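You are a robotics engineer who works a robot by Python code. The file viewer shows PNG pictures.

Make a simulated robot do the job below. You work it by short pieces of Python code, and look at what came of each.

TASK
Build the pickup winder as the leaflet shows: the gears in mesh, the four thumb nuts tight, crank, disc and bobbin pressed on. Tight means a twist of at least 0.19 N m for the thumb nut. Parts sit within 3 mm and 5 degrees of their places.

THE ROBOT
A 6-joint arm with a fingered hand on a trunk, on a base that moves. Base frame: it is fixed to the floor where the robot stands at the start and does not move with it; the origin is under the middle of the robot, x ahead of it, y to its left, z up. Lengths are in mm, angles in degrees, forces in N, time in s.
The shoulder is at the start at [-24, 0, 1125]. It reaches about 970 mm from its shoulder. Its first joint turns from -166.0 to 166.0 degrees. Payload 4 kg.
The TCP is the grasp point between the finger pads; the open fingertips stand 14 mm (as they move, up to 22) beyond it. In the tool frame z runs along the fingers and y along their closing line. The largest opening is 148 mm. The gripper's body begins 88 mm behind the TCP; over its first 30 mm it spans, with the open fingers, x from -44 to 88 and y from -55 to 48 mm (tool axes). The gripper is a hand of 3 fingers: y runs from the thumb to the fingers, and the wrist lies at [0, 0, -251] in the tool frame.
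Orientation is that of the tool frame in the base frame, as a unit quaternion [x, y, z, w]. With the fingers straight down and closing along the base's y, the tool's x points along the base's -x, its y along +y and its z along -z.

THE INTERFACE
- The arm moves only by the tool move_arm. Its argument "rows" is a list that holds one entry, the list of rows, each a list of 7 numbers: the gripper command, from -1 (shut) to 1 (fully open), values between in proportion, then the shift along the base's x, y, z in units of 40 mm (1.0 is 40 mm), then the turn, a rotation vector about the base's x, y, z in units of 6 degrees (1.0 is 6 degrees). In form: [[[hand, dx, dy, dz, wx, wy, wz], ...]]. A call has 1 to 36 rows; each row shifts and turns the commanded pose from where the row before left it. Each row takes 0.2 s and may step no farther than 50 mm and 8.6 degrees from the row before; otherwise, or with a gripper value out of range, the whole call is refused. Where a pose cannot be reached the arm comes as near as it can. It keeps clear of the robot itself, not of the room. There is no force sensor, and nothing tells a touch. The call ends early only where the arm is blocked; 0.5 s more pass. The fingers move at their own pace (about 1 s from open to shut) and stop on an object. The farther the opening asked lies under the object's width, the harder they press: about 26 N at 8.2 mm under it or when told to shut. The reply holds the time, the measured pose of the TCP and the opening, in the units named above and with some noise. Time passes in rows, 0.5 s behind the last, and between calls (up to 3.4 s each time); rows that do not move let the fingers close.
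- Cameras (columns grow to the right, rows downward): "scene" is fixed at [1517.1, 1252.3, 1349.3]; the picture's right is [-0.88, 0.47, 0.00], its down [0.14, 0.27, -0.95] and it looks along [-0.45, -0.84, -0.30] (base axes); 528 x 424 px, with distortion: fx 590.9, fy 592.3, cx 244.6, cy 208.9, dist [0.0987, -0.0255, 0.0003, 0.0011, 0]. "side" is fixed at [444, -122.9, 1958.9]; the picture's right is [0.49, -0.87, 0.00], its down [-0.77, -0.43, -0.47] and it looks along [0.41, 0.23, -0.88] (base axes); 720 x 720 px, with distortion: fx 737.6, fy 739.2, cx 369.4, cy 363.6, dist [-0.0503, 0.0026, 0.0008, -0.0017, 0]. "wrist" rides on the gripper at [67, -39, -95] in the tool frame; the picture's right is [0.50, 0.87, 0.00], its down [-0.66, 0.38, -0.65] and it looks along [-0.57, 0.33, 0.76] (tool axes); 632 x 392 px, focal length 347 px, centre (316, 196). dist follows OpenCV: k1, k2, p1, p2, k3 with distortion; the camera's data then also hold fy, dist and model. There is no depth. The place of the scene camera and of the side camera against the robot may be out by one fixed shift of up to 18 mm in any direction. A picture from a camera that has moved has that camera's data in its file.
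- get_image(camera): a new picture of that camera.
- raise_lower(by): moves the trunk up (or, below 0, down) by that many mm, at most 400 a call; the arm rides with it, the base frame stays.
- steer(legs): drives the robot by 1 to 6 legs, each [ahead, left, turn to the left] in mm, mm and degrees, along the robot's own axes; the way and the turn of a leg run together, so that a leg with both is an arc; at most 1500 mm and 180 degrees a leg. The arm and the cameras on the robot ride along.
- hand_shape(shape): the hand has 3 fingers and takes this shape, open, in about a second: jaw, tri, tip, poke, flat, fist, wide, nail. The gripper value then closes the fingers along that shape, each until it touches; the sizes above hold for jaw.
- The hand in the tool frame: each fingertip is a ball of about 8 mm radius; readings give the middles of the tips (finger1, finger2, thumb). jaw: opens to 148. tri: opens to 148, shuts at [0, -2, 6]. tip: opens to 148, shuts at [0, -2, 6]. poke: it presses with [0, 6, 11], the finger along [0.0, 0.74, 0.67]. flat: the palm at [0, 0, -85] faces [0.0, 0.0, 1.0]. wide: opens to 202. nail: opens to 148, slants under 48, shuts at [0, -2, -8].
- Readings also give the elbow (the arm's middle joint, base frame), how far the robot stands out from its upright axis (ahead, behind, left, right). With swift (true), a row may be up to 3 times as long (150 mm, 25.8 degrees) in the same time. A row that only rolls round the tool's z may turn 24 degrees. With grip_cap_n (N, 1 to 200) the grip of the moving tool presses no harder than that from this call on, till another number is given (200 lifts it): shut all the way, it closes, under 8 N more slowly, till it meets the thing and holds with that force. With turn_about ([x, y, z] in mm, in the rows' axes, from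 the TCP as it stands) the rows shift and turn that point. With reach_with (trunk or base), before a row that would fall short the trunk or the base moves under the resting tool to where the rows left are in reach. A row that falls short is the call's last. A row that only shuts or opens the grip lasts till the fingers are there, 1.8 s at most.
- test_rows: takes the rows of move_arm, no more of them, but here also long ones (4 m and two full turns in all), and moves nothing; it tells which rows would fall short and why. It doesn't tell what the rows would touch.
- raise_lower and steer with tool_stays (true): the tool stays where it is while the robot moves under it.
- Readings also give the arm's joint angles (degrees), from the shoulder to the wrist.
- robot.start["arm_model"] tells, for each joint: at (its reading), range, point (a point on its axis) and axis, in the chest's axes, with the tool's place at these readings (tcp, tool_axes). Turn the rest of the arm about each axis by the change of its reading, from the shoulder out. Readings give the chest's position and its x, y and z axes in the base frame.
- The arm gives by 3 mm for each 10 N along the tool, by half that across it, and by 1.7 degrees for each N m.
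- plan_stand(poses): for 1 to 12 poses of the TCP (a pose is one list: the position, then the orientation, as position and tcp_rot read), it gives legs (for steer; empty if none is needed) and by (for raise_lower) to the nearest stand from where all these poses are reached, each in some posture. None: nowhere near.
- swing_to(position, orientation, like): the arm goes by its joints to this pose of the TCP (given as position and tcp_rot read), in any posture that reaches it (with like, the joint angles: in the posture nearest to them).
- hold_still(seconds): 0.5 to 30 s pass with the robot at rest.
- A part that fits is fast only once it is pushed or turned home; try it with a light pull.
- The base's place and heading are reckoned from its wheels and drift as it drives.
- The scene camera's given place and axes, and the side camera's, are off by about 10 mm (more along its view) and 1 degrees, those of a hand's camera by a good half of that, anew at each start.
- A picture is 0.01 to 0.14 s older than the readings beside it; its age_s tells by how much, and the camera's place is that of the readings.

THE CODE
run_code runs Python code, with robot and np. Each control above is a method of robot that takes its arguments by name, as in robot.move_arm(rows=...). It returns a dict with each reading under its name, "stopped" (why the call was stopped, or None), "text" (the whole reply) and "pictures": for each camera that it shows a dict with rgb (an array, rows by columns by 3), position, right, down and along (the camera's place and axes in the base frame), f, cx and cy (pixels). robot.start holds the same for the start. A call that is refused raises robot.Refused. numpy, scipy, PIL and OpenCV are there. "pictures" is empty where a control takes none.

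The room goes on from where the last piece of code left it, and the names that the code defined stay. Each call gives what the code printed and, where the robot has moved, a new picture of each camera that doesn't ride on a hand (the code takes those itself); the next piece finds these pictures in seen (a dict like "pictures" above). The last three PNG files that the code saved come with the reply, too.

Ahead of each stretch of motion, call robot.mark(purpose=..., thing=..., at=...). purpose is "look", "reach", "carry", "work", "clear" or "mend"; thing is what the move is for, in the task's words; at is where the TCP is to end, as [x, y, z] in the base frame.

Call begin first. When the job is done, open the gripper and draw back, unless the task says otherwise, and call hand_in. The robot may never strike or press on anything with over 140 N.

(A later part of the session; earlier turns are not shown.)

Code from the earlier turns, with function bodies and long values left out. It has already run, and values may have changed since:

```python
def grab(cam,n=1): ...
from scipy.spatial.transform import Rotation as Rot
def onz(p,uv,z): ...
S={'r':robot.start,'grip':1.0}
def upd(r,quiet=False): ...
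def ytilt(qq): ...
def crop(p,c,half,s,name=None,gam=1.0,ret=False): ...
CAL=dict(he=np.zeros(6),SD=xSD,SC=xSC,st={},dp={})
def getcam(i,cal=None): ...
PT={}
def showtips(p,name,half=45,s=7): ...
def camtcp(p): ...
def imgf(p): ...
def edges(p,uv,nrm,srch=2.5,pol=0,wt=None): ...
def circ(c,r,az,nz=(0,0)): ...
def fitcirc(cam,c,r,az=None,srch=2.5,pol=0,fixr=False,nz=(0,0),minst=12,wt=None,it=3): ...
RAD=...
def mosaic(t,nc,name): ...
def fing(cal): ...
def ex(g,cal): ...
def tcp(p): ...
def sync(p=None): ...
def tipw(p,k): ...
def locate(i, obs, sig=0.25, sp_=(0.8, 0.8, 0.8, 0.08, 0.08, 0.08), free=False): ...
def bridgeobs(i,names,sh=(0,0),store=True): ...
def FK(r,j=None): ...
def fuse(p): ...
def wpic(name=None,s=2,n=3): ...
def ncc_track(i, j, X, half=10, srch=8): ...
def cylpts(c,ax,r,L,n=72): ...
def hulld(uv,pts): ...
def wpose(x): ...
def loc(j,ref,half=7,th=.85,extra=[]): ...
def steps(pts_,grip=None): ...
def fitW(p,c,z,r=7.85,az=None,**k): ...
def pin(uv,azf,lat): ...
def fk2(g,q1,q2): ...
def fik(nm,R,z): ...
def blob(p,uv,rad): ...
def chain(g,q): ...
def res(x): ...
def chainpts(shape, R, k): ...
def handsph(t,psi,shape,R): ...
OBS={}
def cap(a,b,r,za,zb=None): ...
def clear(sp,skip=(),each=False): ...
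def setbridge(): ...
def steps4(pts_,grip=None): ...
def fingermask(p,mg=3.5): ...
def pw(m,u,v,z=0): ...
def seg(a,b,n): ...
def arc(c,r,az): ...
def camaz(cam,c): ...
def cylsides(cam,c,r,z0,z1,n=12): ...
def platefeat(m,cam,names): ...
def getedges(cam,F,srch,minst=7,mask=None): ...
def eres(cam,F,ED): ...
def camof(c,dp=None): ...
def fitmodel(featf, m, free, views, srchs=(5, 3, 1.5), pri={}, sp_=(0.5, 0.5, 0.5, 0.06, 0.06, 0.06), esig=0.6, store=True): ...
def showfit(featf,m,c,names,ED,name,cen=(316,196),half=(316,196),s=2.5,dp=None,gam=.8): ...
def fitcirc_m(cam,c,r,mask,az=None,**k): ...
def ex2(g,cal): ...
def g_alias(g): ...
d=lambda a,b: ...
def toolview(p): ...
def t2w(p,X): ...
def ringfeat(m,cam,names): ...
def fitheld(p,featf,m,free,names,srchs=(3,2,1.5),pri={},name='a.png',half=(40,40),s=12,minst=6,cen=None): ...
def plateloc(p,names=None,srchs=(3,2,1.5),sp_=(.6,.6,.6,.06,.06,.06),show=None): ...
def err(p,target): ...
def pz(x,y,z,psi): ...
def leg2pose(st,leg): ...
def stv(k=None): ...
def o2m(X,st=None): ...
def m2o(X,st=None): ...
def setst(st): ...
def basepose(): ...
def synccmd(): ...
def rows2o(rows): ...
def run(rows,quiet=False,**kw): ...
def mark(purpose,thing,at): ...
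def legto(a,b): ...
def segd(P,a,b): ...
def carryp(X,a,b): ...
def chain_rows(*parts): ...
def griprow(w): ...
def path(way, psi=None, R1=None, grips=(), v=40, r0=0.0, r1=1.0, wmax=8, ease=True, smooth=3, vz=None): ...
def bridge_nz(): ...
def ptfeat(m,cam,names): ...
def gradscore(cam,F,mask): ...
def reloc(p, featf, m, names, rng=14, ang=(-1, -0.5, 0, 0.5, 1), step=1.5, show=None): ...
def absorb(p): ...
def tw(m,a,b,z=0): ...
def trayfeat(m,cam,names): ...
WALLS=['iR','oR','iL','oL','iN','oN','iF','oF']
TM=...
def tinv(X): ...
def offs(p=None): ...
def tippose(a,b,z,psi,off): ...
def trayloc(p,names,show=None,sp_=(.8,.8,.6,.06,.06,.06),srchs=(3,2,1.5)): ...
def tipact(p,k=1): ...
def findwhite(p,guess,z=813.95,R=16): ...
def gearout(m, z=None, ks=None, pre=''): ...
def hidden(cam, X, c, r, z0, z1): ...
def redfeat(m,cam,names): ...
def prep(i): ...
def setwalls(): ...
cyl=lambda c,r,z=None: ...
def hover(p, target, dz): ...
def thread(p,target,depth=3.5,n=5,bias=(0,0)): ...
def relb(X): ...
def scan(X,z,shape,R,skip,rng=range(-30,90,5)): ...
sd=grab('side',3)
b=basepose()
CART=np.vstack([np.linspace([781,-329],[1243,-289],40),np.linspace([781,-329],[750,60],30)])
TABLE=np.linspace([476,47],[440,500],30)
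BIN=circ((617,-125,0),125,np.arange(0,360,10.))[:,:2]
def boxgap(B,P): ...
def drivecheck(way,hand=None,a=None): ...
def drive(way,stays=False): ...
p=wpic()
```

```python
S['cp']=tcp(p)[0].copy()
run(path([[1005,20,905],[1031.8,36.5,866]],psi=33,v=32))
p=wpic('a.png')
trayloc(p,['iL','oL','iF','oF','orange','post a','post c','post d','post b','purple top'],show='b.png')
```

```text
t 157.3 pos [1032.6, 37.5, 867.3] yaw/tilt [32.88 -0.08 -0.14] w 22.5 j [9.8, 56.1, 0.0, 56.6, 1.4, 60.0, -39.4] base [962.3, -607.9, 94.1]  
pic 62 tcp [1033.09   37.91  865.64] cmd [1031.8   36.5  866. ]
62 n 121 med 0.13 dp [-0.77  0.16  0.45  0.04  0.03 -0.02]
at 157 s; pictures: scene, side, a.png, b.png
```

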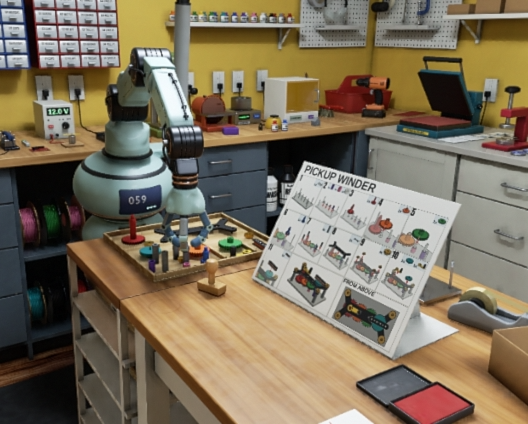

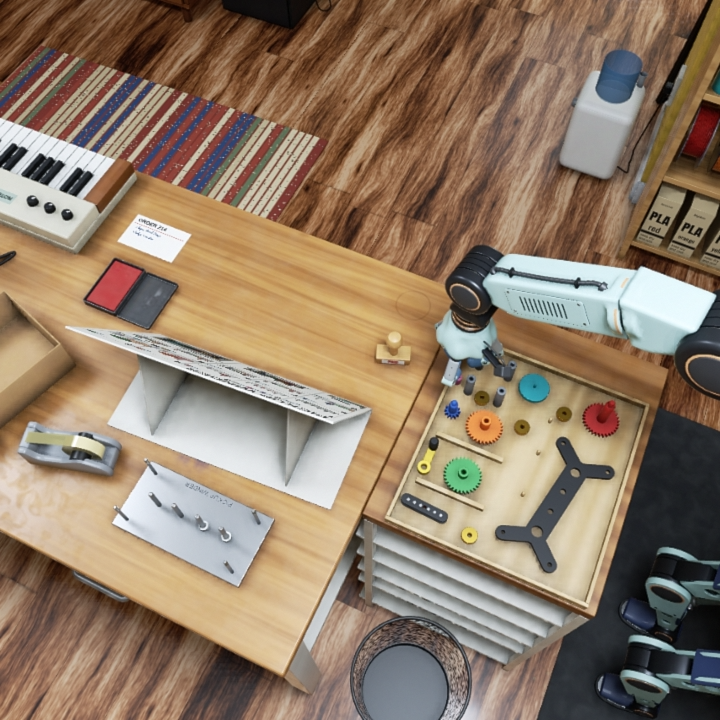

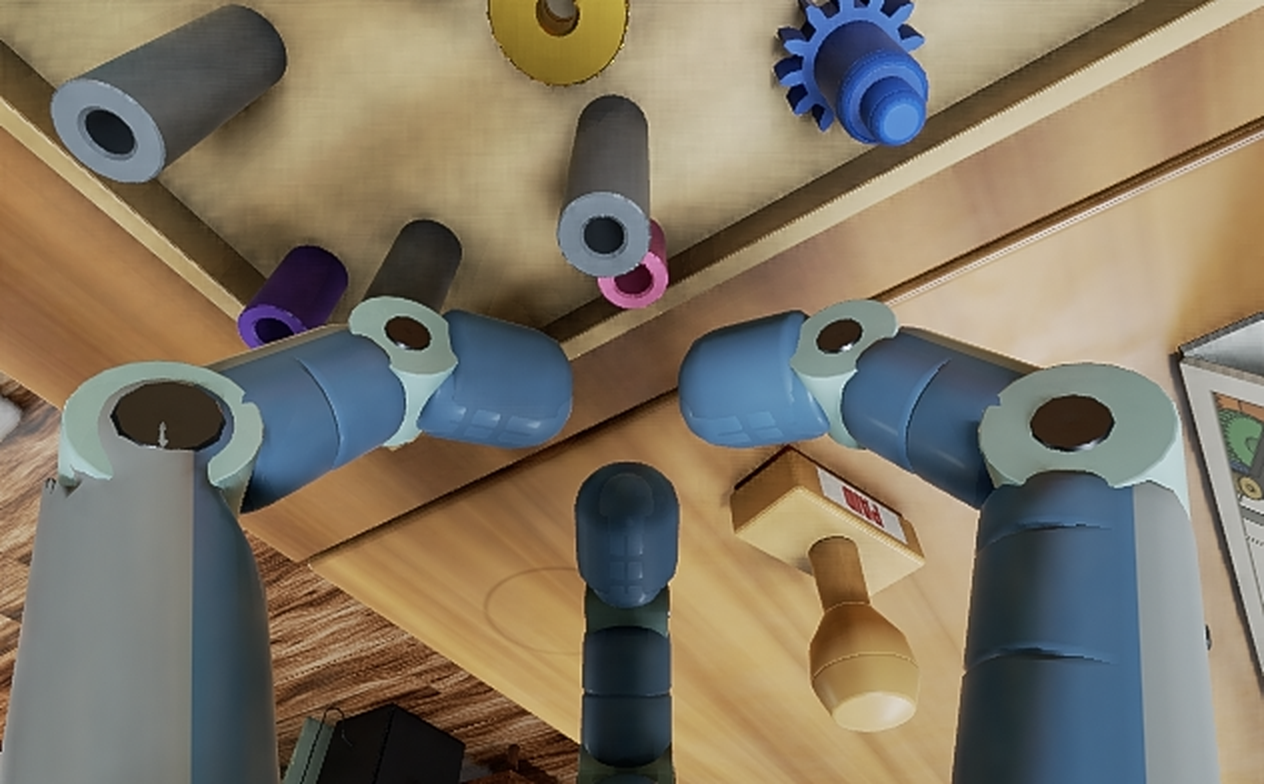

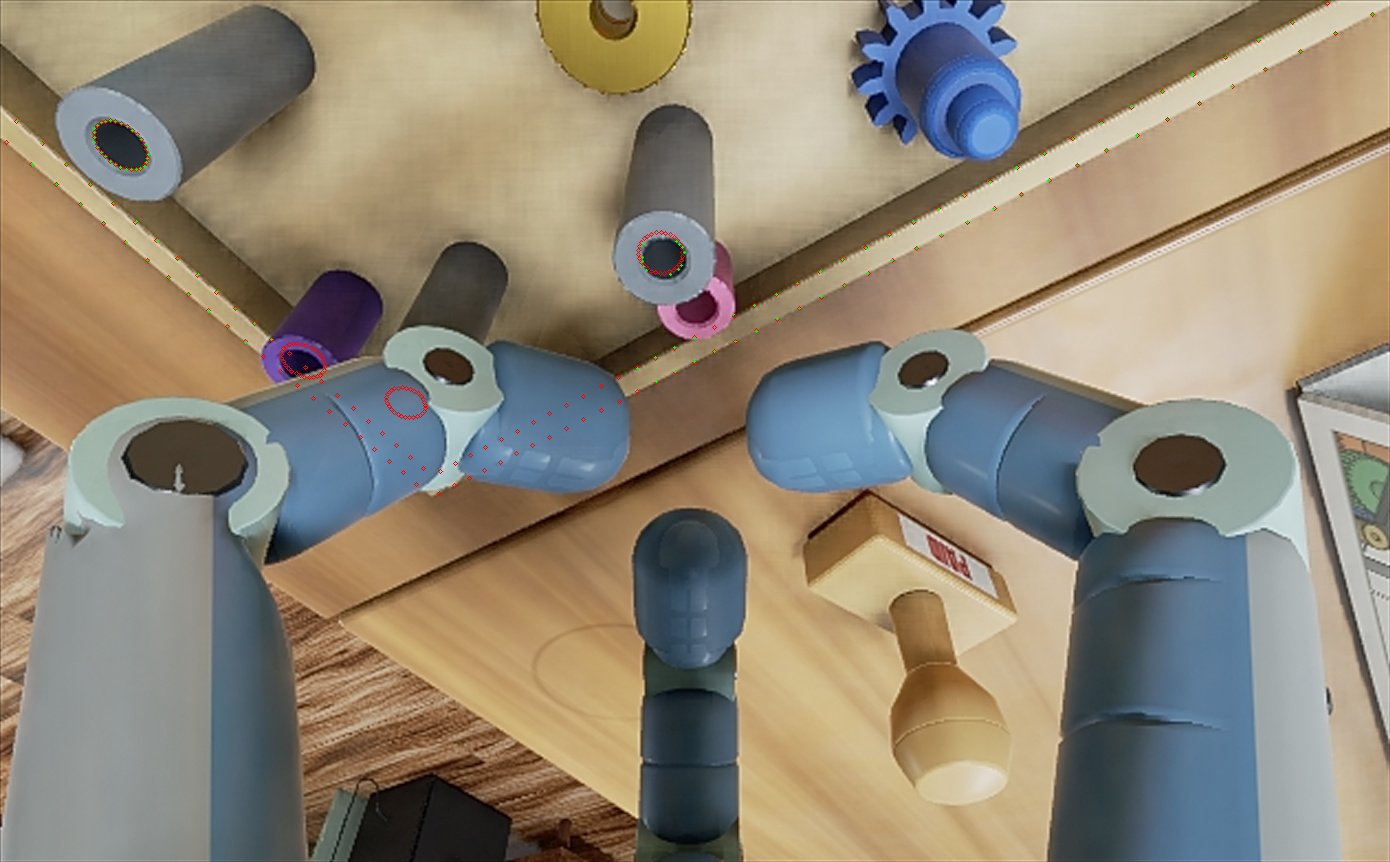

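```python
TUBES=dict(pink='pink',purple='purple top',a='post a',b='post b',c='post c',d='post d')
TB={}
for k,n in TUBES.items(): TB.update({k+'x':PT[n][0],k+'y':PT[n][1],k+'z':PT[n][2]})
TB.update(rs=7.9,rp=8.2,ris=4.45,rip=3.4,zf=806.3)
def tubefeat(m,cam,names):
    F={}
    for n in names:
        if ':' not in n: F.update(trayfeat(TM,cam,[n])); continue
        k,w=n.split(':'); c=np.array([m[k+'x'],m[k+'y'],m[k+'z']]); sp=len(k)>1; r=m['rs' if sp else 'rp']; ri=m['ris' if sp else 'rip']; az,_=camaz(cam,c)
        if w=='o': F[n]=arc(c-[0,0,.2],r-.1,az+np.arange(0,360,10.))
        if w=='f': F[n]=arc(c-[0,0,.2],r-.1,az+np.arange(110,251,8.))
        if w=='i': F[n]=arc(c-[0,0,.3],ri,az+np.arange(0,360,15.))
        if w=='s': F[n]=cylsides(cam,c,r,m['zf']+2,c[2]-2,12)
        if w=='b': F[n]=arc([c[0],c[1],m['zf']+.3],r,az+np.linspace(-70,70,14))
    return F
V={62:['iL','oL','iF','oF','b:o','b:i','b:s','b:b','c:o','c:i','c:s','c:b','pink:f','purple:s','purple:b','purple:o','a:b','a:s'],
   61:['iL','oL','iF','oF','a:o','a:i','a:s','c:o','c:i','pink:o','pink:i','purple:o','purple:i','purple:s','d:b'],
   60:['iL','oL','iF','oF','a:o','a:i','a:s','c:o','c:i','pink:o','pink:i','purple:o','purple:i','purple:s','d:b'],
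   42:WALLS+['bFR','bFL','bF','bs1','bs2','a:o','a:s','b:o','b:s','a:b','purple:b'],
   2:WALLS+['d:o','d:s','d:b','c:o','pink:o','pink:b','b:b','a:b'],
   'SD':['iN','oN','iF','iL','oL','oR']+[k+':'+w for k in TUBES for w in'ois']}
free=[k+w for k in TUBES for w in'xyz']+['rs','rp','ris','rip','zf']
TB,ED,_=fitmodel(tubefeat,TB,free,V,srchs=(2,1.3),pri={'zf':.5})
print({k:round(float(v),2) for k,v in TB.items()})
showfit(tubefeat,TB,62,V[62],ED[62],'a.png',(200,95),(190,95),4)
for k,n in TUBES.items(): PT[n]=np.array([TB[k+w] for w in'xyz']); print(n,tinv(PT[n]).round(1))
print(tcp(p)[0],offs())
```

```text
62 n 337 med 0.20 dp [-0.21  0.44  0.21  0.    0.08 -0.01]
61 n 261 med 0.17 dp [0.25 0.27 0.18 0.04 0.   0.01]
60 n 258 med 0.14 dp [0.2  0.28 0.04 0.03 0.   0.01]
42 n 496 med 0.14 dp [ 0.41 -0.09 -0.04  0.01 -0.01  0.09]
2 n 546 med 0.18 dp [ 0.59  0.24 -0.01  0.05  0.14  0.01]
SD n 845 med 0.16 dp [-1.81 -0.78 -1.82  0.08 -0.15  0.05]
{'pinkx': 1032.07, 'pinky': 38.01, 'pinkz': 823.05, 'purplex': 1108.3, 'purpley': 8.24, 'purplez': 833.25, 'ax': 1078.03, 'ay': 15.89, 'az': 855.21, 'bx': 1082.74, 'by': -38.6, 'bz': 855.08, 'cx': 1023.41, 'cy': 11.11, 'cz': 855.26, 'dx': 1029.05, 'dy': -43.73, 'dz': 855.39, 'rs': 7.92, 'rp': 7.97, 'ris': 3.67, 'rip': 3.34, 'zf': 805.88}
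pink [275.8 319.6]
purple top [349.1 283.3]
post a [319.7 293.5]
post b [319.6 238.8]
post c [264.8 293.6]
post d [265.6 238.4]
[1032.77   38.35  865.8 ] [ 0.97  1.85 -0.2 ]
at 157 s; pictures: a.png
```

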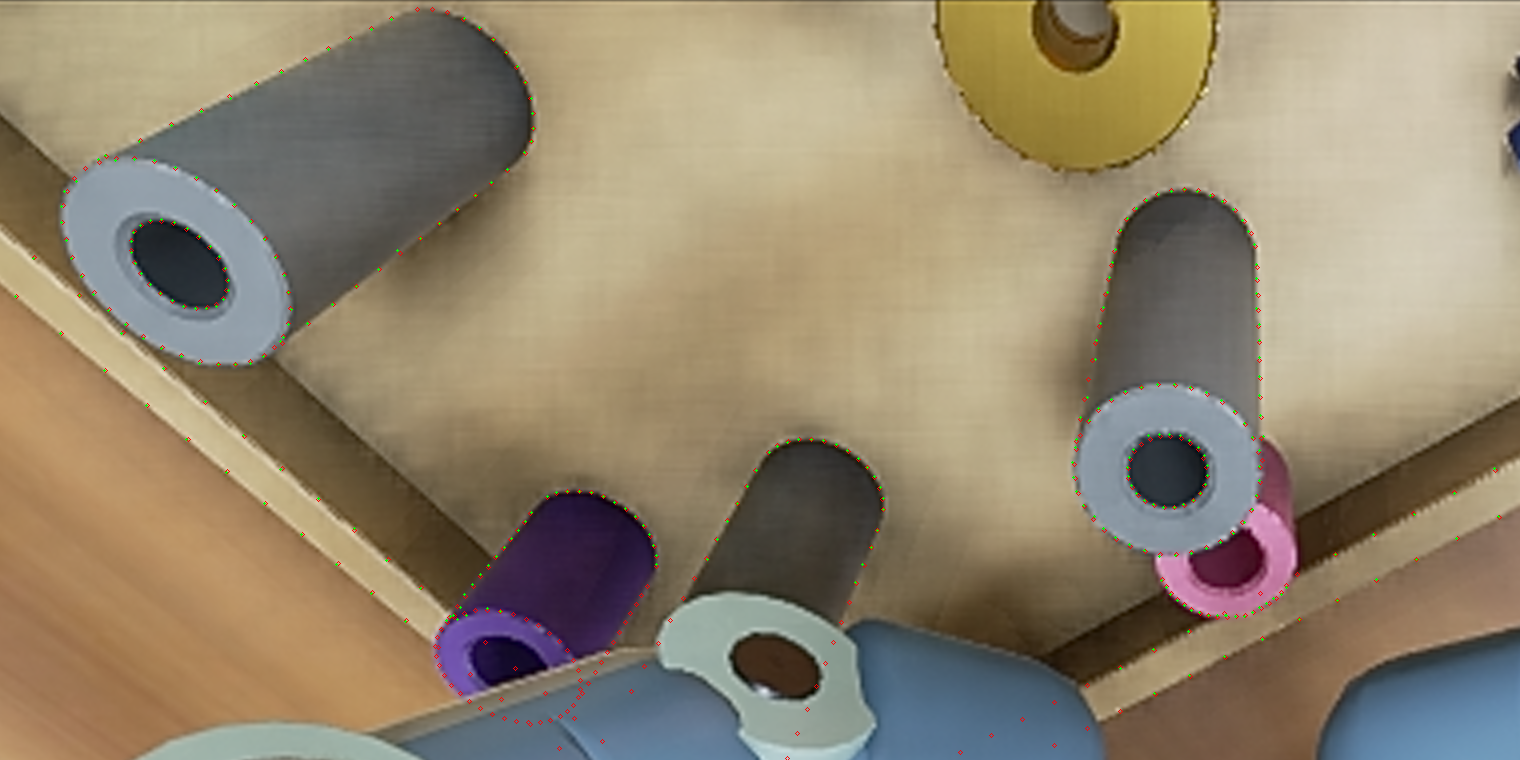

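```python
for n in 'abcd': OBS['post '+n]=[cyl(PT['post '+n],8.)]
OBS['pink']=[cyl(PT['pink'],7.9)]; OBS['purple']=[cyl(PT['purple top'],7.9)]
X=PT['pink']; off=offs()
print(clear(handsph([X[0],X[1],818.4],33,'nail',19),('pink','wallL'),each=True))
run(steps([[X[0]-off[0],X[1]-off[1],z] for z in(861,852,843,835,829,826)]))
p=wpic('a.png'); fitmodel(tubefeat,TB,[],{p['id']:['iL','oL','iF','oF','c:o','c:i','c:s','c:b','pink:f','purple:b','a:b','a:s']},srchs=(3,2,1.3),sp_=(.8,.8,.6,.06,.06,.06)); print(tcp(p)[0],offs(),X)
```

```text
{'post c': np.float64(4.3), 'blue': np.float64(6.3), 'post a': np.float64(8.5), 'post b': np.float64(14.0)}
t 158.7 pos [1030.4, 36.3, 827.5] yaw/tilt [32.88 -0.08 -0.14] w 22.5 j [9.5, 59.4, 0.0, 56.6, 1.4, 56.6, -39.2] base [962.3, -607.9, 94.1]  
pic 63 tcp [1030.55   36.68  826.57] cmd [1031.1    36.16  826.  ]
63 n 126 med 0.25 dp [-0.06  0.23  0.39  0.01  0.05 -0.01]
[1030.43   36.92  826.95] [-0.67  0.76  0.95] [1032.07   38.01  823.05]
at 159 s; pictures: scene, side, a.png
```

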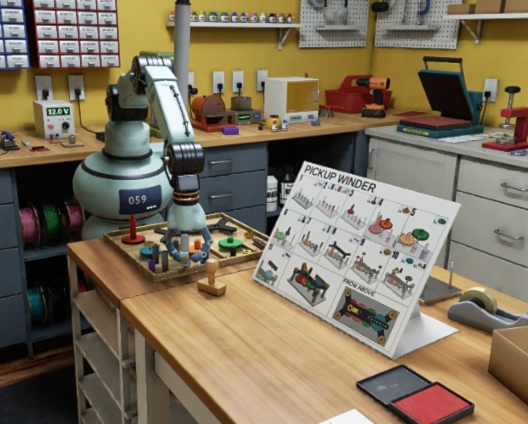

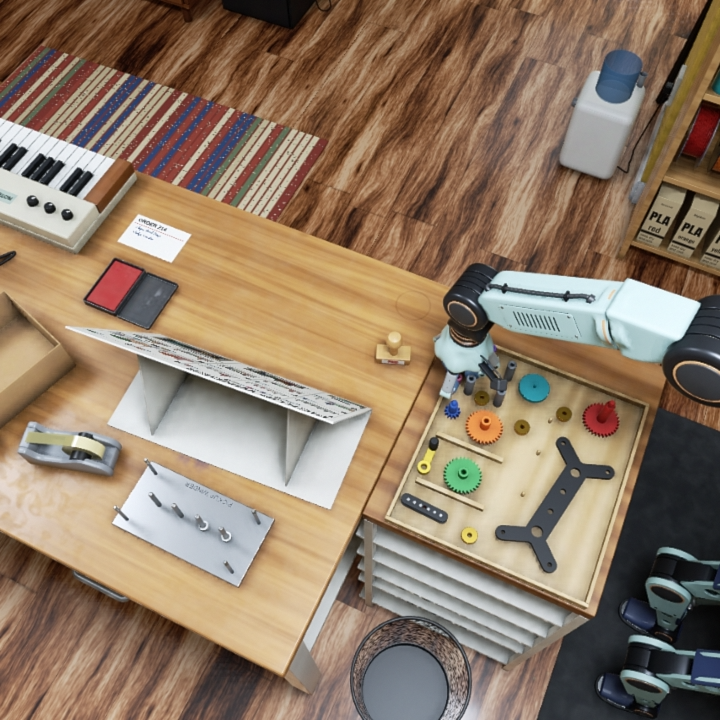

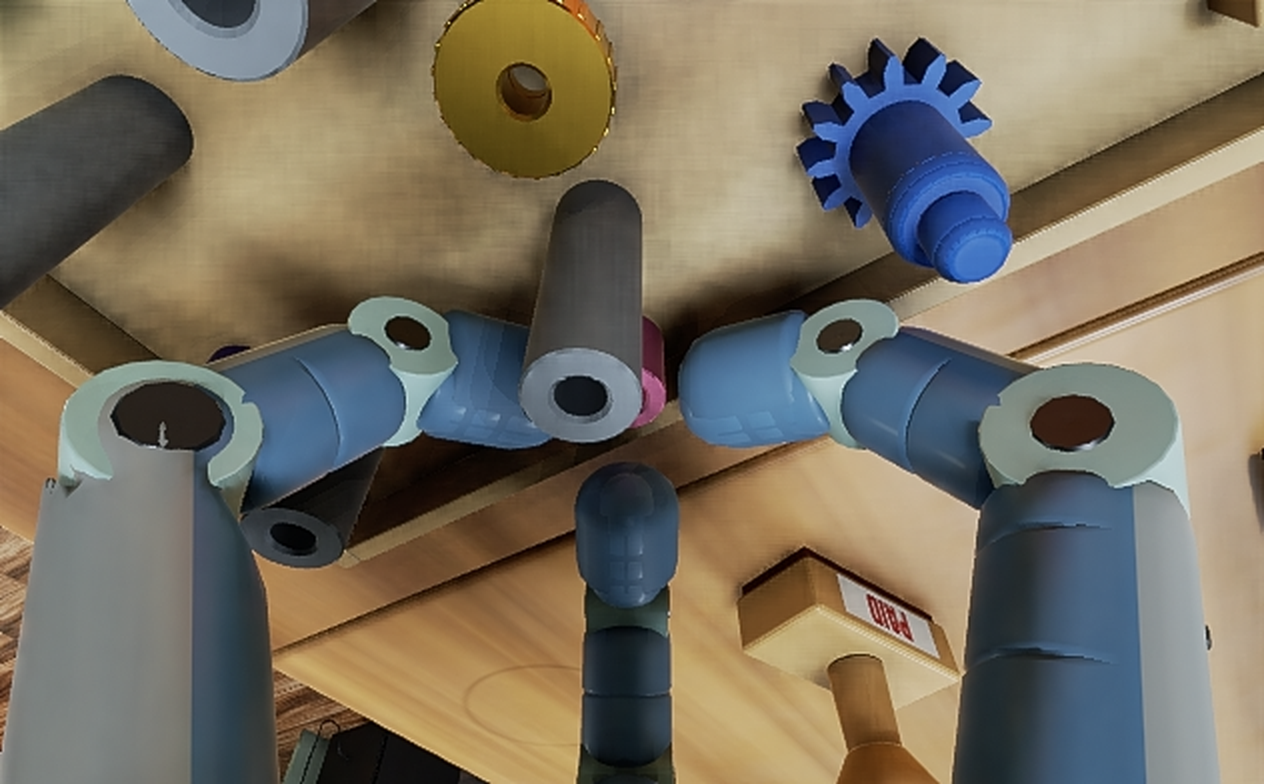

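```python
off=offs(); X=PT['pink']+[0,-.3,0]
run(steps([[X[0]-off[0],X[1]-off[1],z] for z in(823.5,820,817.5,816.3)]))
LN=['iL','oL','iF','oF','c:o','c:i','c:s','c:b','a:o','a:s','b:b']
def tloc(p,names): fitmodel(tubefeat,TB,[],{p['id']:names},srchs=(3,2,1.3),sp_=(.8,.8,.6,.06,.06,.06)); print('tcp',tcp(p)[0],'off',offs(p))
p=wpic(); tloc(p,LN)
run(griprow(None),grip_cap_n=5)
p=wpic(); tloc(p,LN); print(S['r']['fingertips']); crop(p,(315,205),(70,55),9,'a.png',gam=.7)
```

```text
t 159.8 pos [1033.7, 38.8, 817.2] yaw/tilt [32.88  0.03 -0.11] w 22.8 j [9.7, 60.6, 0.0, 55.6, 1.4, 56.2, -39.4] base [962.4, -607.9, 94.1]  
pic 64 tcp [1033.7    39.03  817.91] cmd [1032.74   36.95  816.3 ]
64 n 124 med 0.21 dp [-0.5  -0.25  0.45 -0.02  0.03  0.  ]
tcp [1033.15   38.74  818.31] off [0.41 1.79 2.01]
t 160.7 pos [1033.7, 39.2, 817.6] yaw/tilt [32.77  0.1  -0.33] w 12.6 j [9.7, 60.6, 0.0, 55.6, 1.4, 56.2, -39.4] base [962.4, -607.9, 94.1]  
pic 65 tcp [1033.76   39.25  818.01] cmd [1032.74   36.95  816.3 ]
65 n 88 med 0.16 dp [-0.58 -0.11  0.71 -0.    0.02 -0.  ]
tcp [1033.15   39.13  818.7 ] off [0.42 2.19 2.4 ]
[[13.5, 6.0, -7.9], [-8.4, 4.4, -7.6], [0.3, -15.1, -7.3]]
at 161 s; pictures: scene, side, a.png
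```

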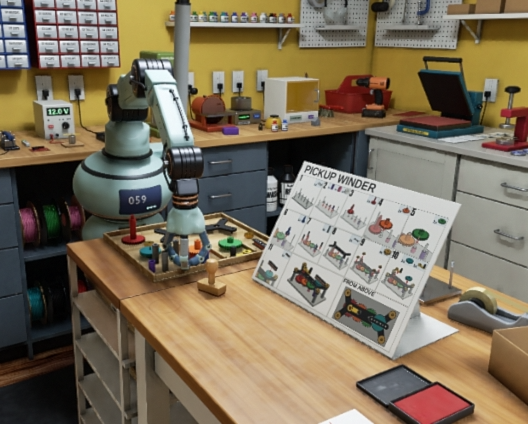

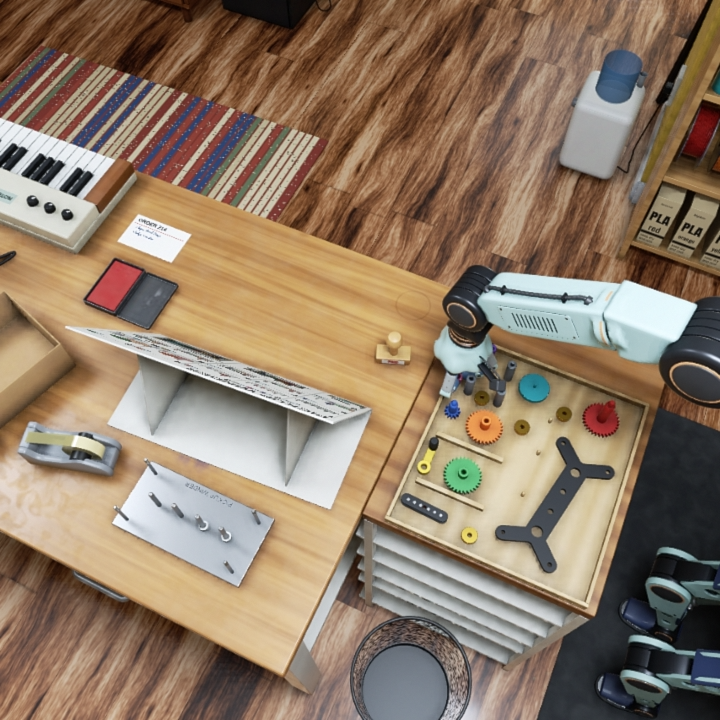

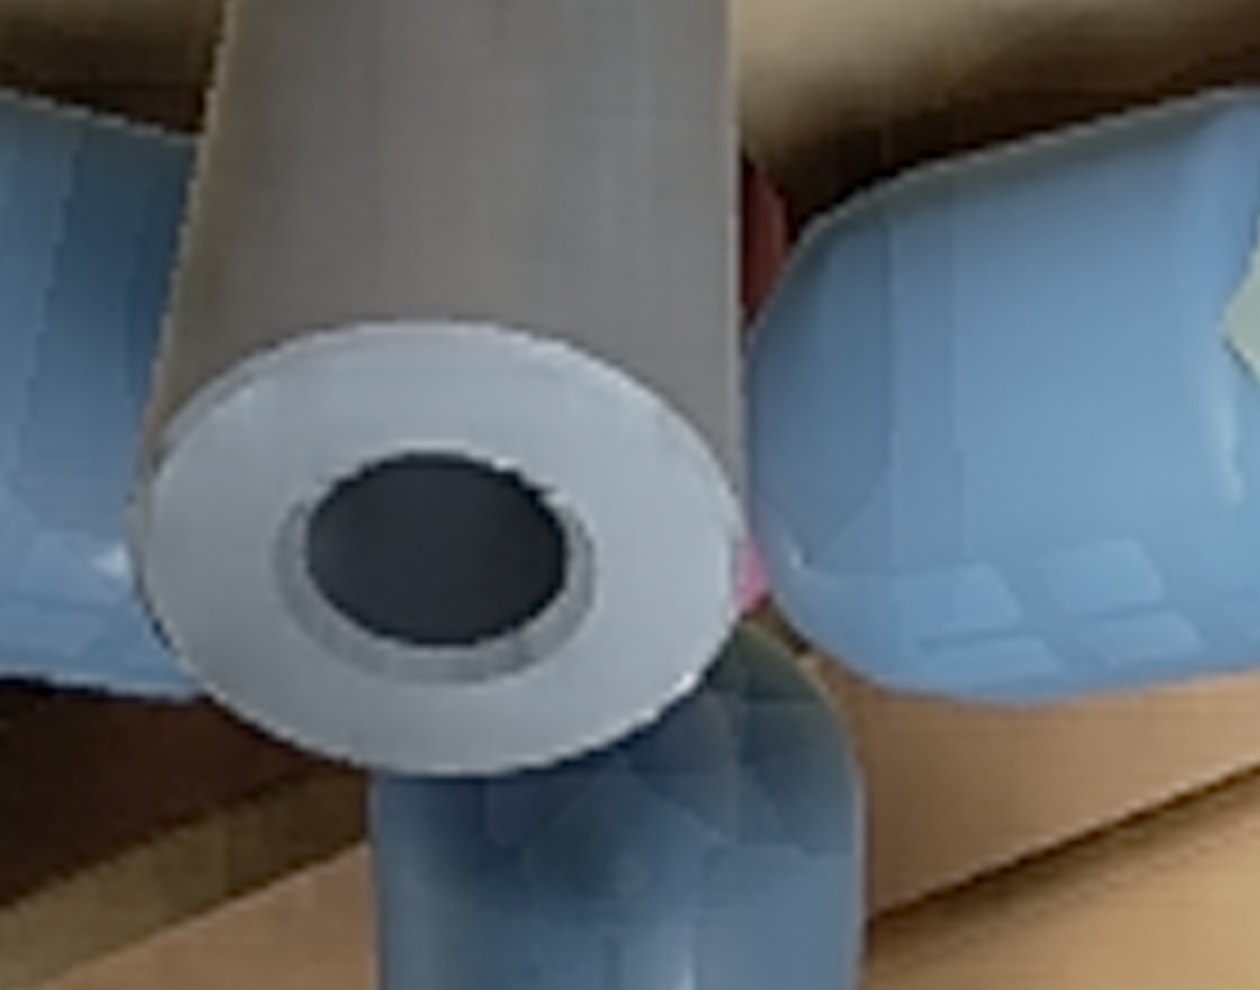

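```python
for b in (316,313,310,307,304,301,298):
    out=[]
    for a in range(276,300,3):
        X=tw(TM,a,b); X[2]=812.5
        c=[(clear(handsph(X,ps,'nail',16.5),('pink',)),ps) for ps in range(-20,70,3)]; out.append('%5.1f@%3d'%max(c))
    print(b,out)
```

```text
316 [' -6.8@  7', ' -6.6@  4', ' -6.6@  4', ' -6.6@  4', ' -6.6@  4', ' -6.6@  4', ' -6.6@  4', ' -6.6@  4']
313 [' -5.4@ 10', ' -5.0@  4', ' -5.0@  4', ' -5.0@  4', ' -5.0@  4', ' -5.0@  4', ' -5.0@  4', ' -5.0@  4']
310 [' -4.7@ 13', ' -3.4@  7', ' -3.2@  4', ' -3.2@  4', ' -3.2@  4', ' -3.2@  4', ' -3.2@  4', ' -3.2@  4']
307 [' -3.0@ 13', ' -2.0@  7', ' -1.6@  4', ' -1.6@  4', ' -1.6@  4', ' -1.6@  4', ' -1.6@  4', ' -1.6@  4']
304 [' -1.6@ 13', ' -0.8@ 10', ' -0.3@  7', '  0.2@  7', '  0.5@  4', '  0.5@  4', '  0.5@  4', '  0.5@  4']
301 [' -1.8@ 13', ' -2.0@ 10', ' -1.5@  7', ' -1.2@  7', '  0.6@  4', '  1.9@  4', '  1.8@  7', '  0.8@  7']
298 [' -4.5@ 13', ' -4.9@  7', ' -4.5@  7', ' -3.1@  4', ' -1.9@  1', ' -0.7@  4', ' -0.6@  7', ' -2.0@  7']
at 161 s; pictures: none, as the robot has not moved
```

```python
off=np.array([0.,1.5,.9]); a0_,b0_=tinv(tcp(p)[0]); pl=[]
for s in (0,.12,.3,.52,.74,.9,1):
    a=a0_+(290.5-a0_)*s**.9; b=b0_+(303-b0_)*s**1.15; ps=33-28*s; X=tw(TM,a,b); X[2]=819.4
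    print(round(a),round(b),round(ps),{k:float(v) for k,v in clear(handsph(X,ps,'nail',14.5),('pink','wallL'),each=True).items()}); pl.append([*(X-off),ps])
mark('carry','pink spacer',(X[0],X[1],819))
run(steps4(pl))
p=wpic(); tloc(p,LN); print(S['r']['fingertips']); crop(p,(315,205),(70,55),9,'a.png',gam=.7)
```

```text
277 321 33 {'post c': 5.4, 'post a': 7.0, 'blue': 8.0, 'post b': 16.9}
279 319 30 {'post c': 5.5, 'post a': 8.3, 'blue': 9.9, 'post b': 14.8}
282 316 25 {'post c': 5.4, 'post a': 10.3, 'post b': 12.2, 'blue': 12.5}
284 312 18 {'post c': 5.8, 'post b': 10.2, 'post a': 11.9, 'blue': 15.9}
287 308 12 {'post c': 4.3, 'post b': 9.7, 'post a': 12.3, 'post d': 12.7}
289 305 8 {'post c': 3.4, 'post a': 8.2, 'post d': 9.3, 'post b': 10.4}
290 303 5 {'post c': 3.0, 'post a': 4.9, 'post d': 7.3, 'post b': 11.1}
t 162.4 pos [1048.2, 21.6, 819.1] yaw/tilt [ 5.27  0.12 -0.11] w 11.3 j [11.1, 57.9, 0.0, 61.6, 1.7, 53.0, -13.3] base [962.4, -607.9, 94.1]  
pic 66 tcp [1047.77   21.84  818.47] cmd [1048.15   21.26  818.5 ]
66 n 116 med 0.24 dp [-0.51  0.97  0.54 -0.02  0.01  0.04]
tcp [1047.21   22.82  818.98] off [-0.94  1.56  0.48]
[[11.6, 7.8, -7.9], [-9.2, 6.1, -9.5], [-0.3, -14.6, -9.4]]
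at 162 s; pictures: scene, side, a.png
```

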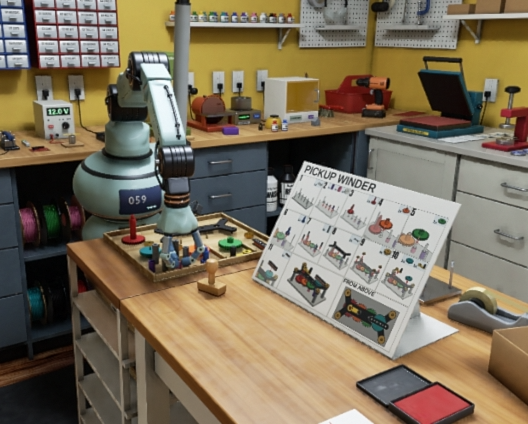

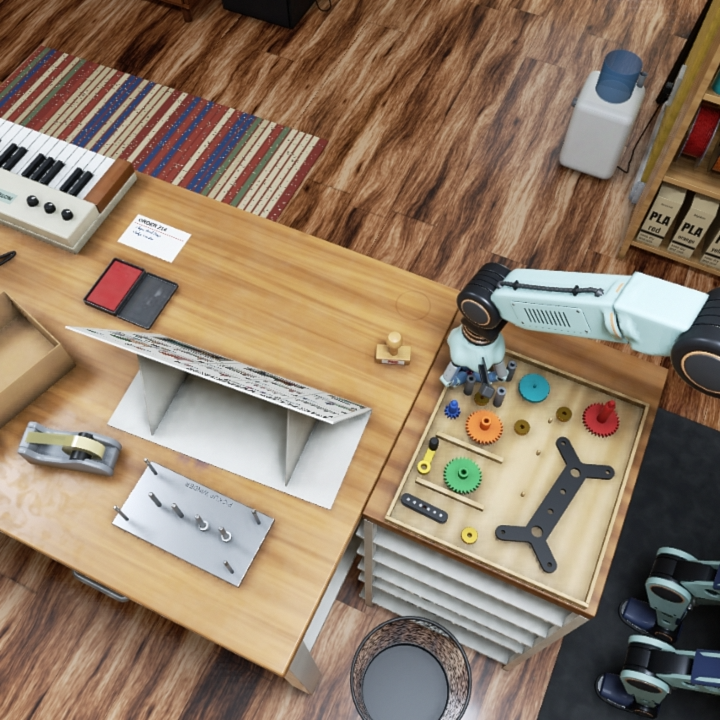

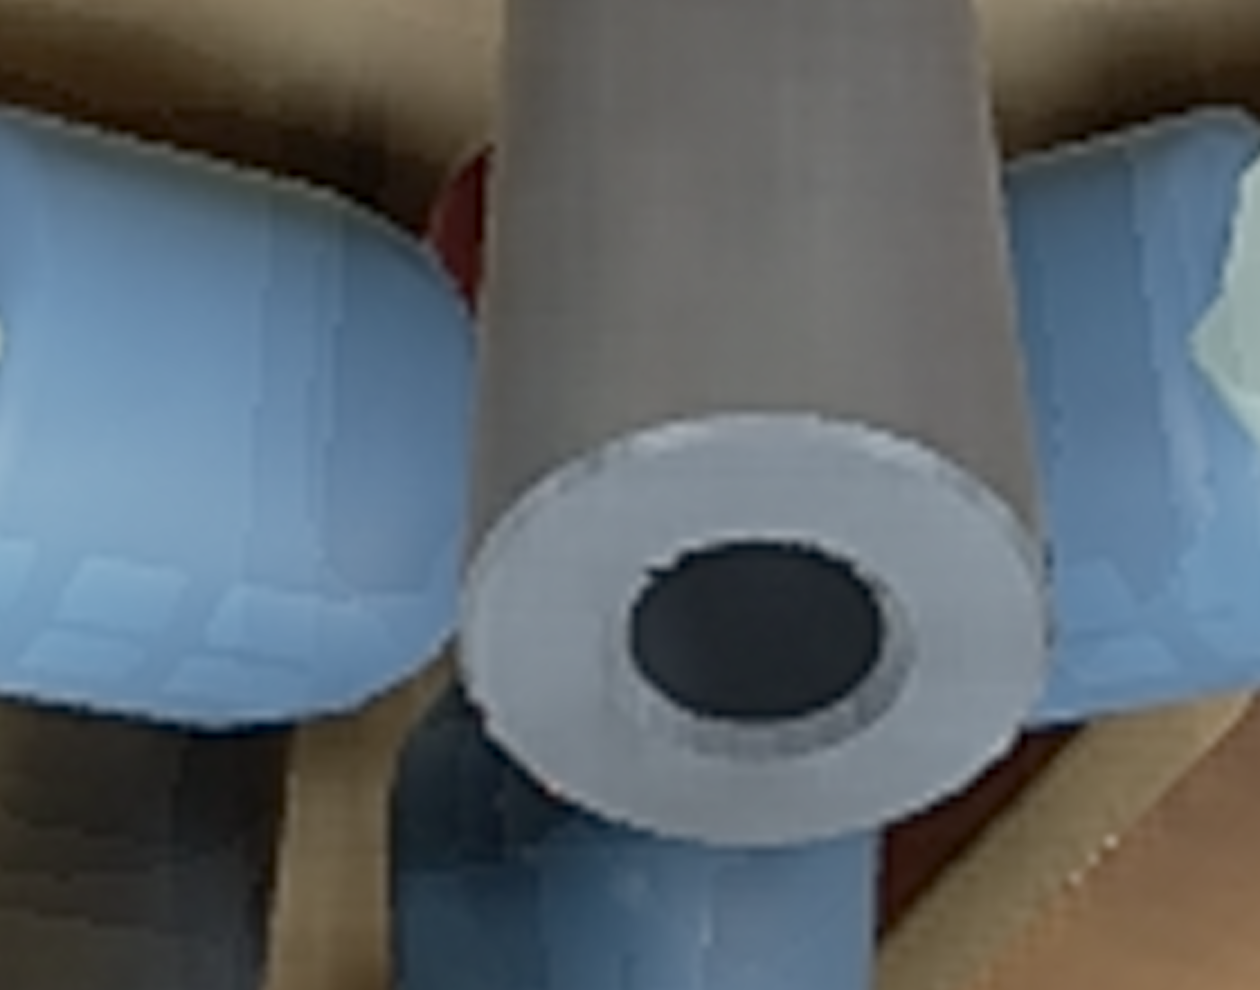

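```python
off=np.array([-.5,1.3,.7]); X=np.array([1046.8,21.6,0])
print(clear(handsph([X[0],X[1],812.3],5,'nail',17),('pink',),each=True))
run(chain_rows(lambda:steps([S['cp']-[0,0,.5]]),lambda:griprow(20),lambda:steps([[X[0]-off[0],X[1]-off[1],z] for z in(816,813,811.5)])))
p=wpic(); tloc(p,LN); print(S['r']['fingertips']); crop(p,(315,205),(70,55),9,'b.png',gam=.7)
run(griprow(None),grip_cap_n=5); print(S['r']['fingertips'])
```

```text
{'wallL': np.float64(1.6), 'post c': np.float64(1.6), 'post d': np.float64(3.7), 'post a': np.float64(4.7)}
t 164.3 pos [1047.0, 20.2, 812.4] yaw/tilt [ 5.27  0.12 -0.11] w 20.7 j [11.1, 58.2, 0.0, 62.2, 1.7, 52.1, -13.4] base [962.3, -607.9, 94.1]  
pic 67 tcp [1047.66   20.28  811.67] cmd [1047.3   20.3  811.5]
67 n 126 med 0.25 dp [-0.05  0.42  0.43  0.03  0.05 -0.  ]
tcp [1047.53   20.75  812.06] off [0.23 0.45 0.56]
[[14.5, 9.0, -7.7], [-14.6, 9.9, -9.0], [1.2, -18.2, -8.5]]
t 165.2 pos [1046.9, 20.1, 812.3] yaw/tilt [ 5.27  0.12 -0.11] w 13.7 j [11.1, 58.2, 0.0, 62.2, 1.7, 52.1, -13.4] base [962.4, -607.9, 94.1]  
[[12.3, 6.8, -9.0], [-12.1, 6.7, -9.3], [0.6, -14.6, -9.0]]
at 165 s; pictures: scene, side, b.png
```

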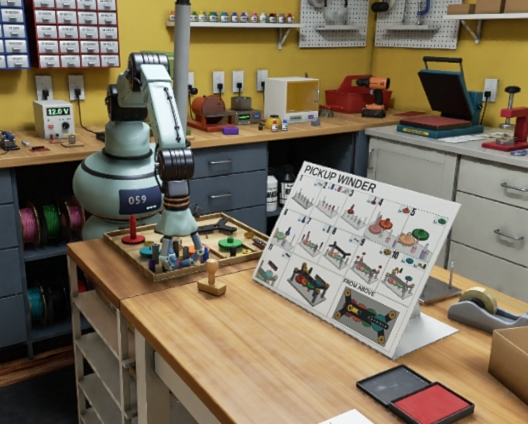

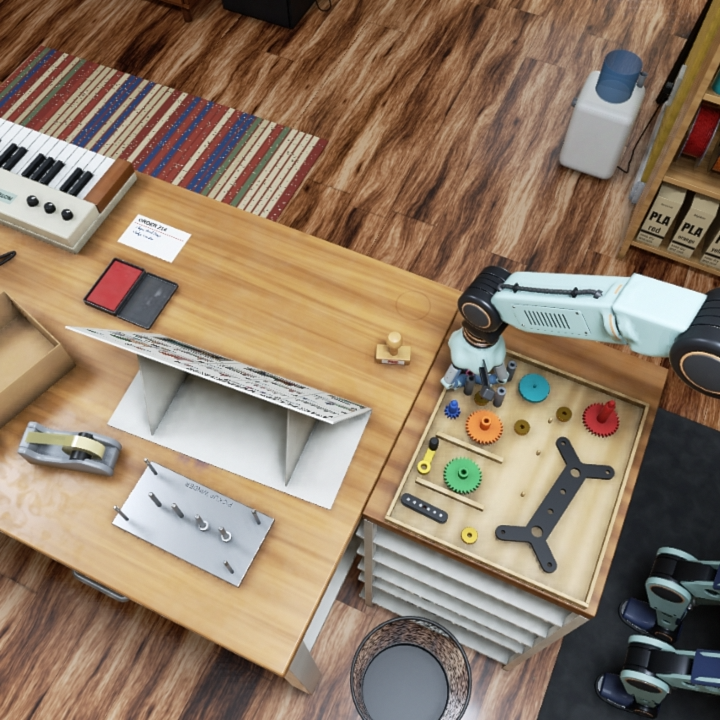

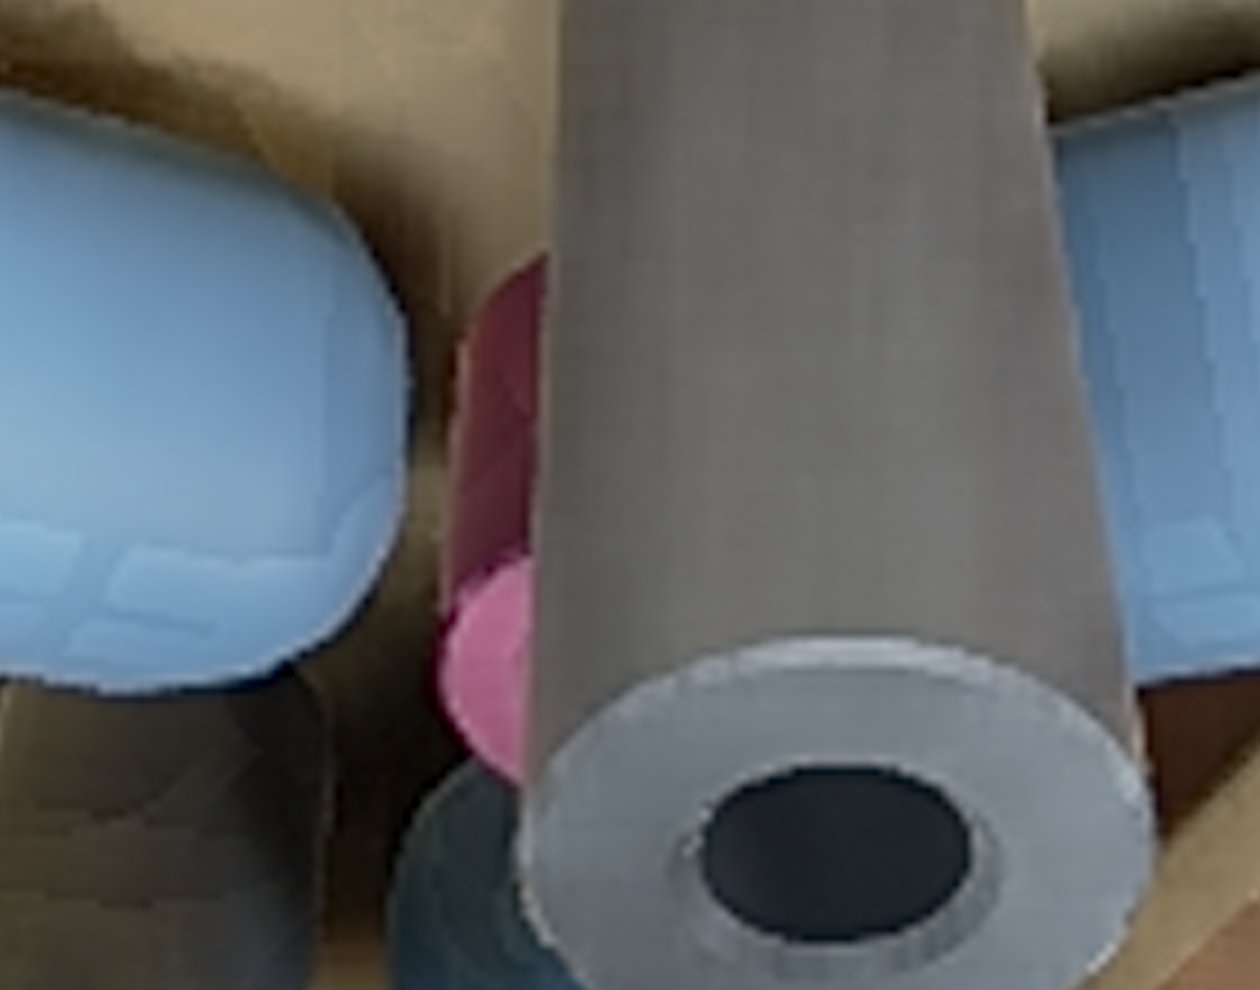

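```python
sd=grab('side',3); im,M=crop(sd,(650,630),(70,90),7,'a.png',gam=.8,ret=True)
cam=getcam('SD'); bp=basepose()
for q in[(619,612),(595,685),(600,705),(640,630),(659,549),(630,637),(645,590),(622,678)]:
    print(q,[relb(onz(cam,q,z)).tolist() for z in(30,300,400,500)])
```

```text
(619, 612) [[75.0, -70.0, 30.0], [138.0, 5.0, 300.0], [162.0, 33.0, 400.0], [186.0, 60.0, 500.0]]
(595, 685) [[77.0, 122.0, 30.0], [141.0, 171.0, 300.0], [164.0, 189.0, 400.0], [187.0, 206.0, 500.0]]
(600, 705) [[52.0, 161.0, 30.0], [119.0, 204.0, 300.0], [143.0, 220.0, 400.0], [168.0, 236.0, 500.0]]
(640, 630) [[12.0, -50.0, 30.0], [85.0, 22.0, 300.0], [112.0, 49.0, 400.0], [138.0, 76.0, 500.0]]
(659, 549) [[24.0, -272.0, 30.0], [95.0, -169.0, 300.0], [121.0, -131.0, 400.0], [147.0, -93.0, 500.0]]
(630, 637) [[31.0, -23.0, 30.0], [101.0, 45.0, 300.0], [127.0, 71.0, 400.0], [152.0, 96.0, 500.0]]
(645, 590) [[29.0, -152.0, 30.0], [99.0, -66.0, 300.0], [125.0, -34.0, 400.0], [151.0, -2.0, 500.0]]
(622, 678) [[21.0, 79.0, 30.0], [92.0, 133.0, 300.0], [118.0, 153.0, 400.0], [145.0, 173.0, 500.0]]
at 165 s; pictures: a.png
```

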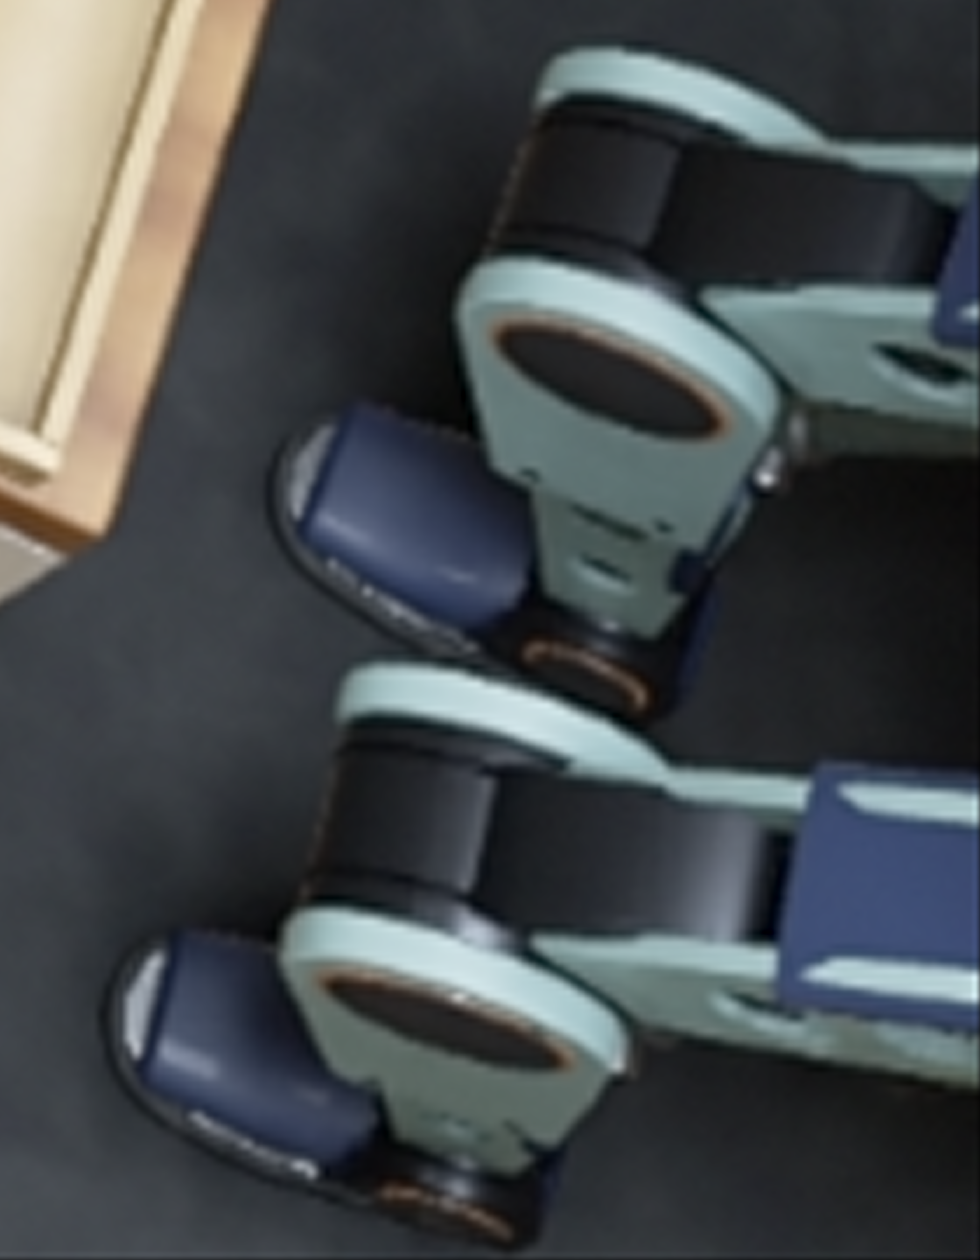

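```python
mark('carry','pink spacer',(592,314.6,817))
c=S['cp'].copy()
run(chain_rows(lambda:steps([c+[0,0,z] for z in(4,12,22,34,48)]),lambda:path([c+[0,0,85],[1010,5,920],[968,-17,925]],psi=13.6,v=28,r0=.2)))
p=wpic(); print(S['r']['fingertips']); crop(p,(315,200),(60,50),9,'a.png',gam=.7)
drivecheck([(340,-562,72),(210,-160,55)])
```

```text
t 168.1 pos [967.2, -16.5, 927.0] yaw/tilt [13.67 -0.25  0.2 ] w 13.3 j [4.4, 41.3, 0.0, 75.8, 1.0, 55.6, -14.7] base [962.4, -607.9, 94.1]  
pic 68 tcp [968.12 -16.36 926.52] cmd [968. -17. 925.]
[[12.3, 6.8, -9.0], [-12.1, 6.7, -9.3], [0.6, -14.6, -9.0]]
legs [[-31.0, 628.0, -22.0], [303.0, 297.0, -17.0]] box gaps bin/cart/table [[103, 34, 367], [-65, 92, 68]] round cart 290 | hand-leaflet 151 hand ends [586. 295. 925.] min y -619
at 168 s; pictures: scene, side, a.png
```

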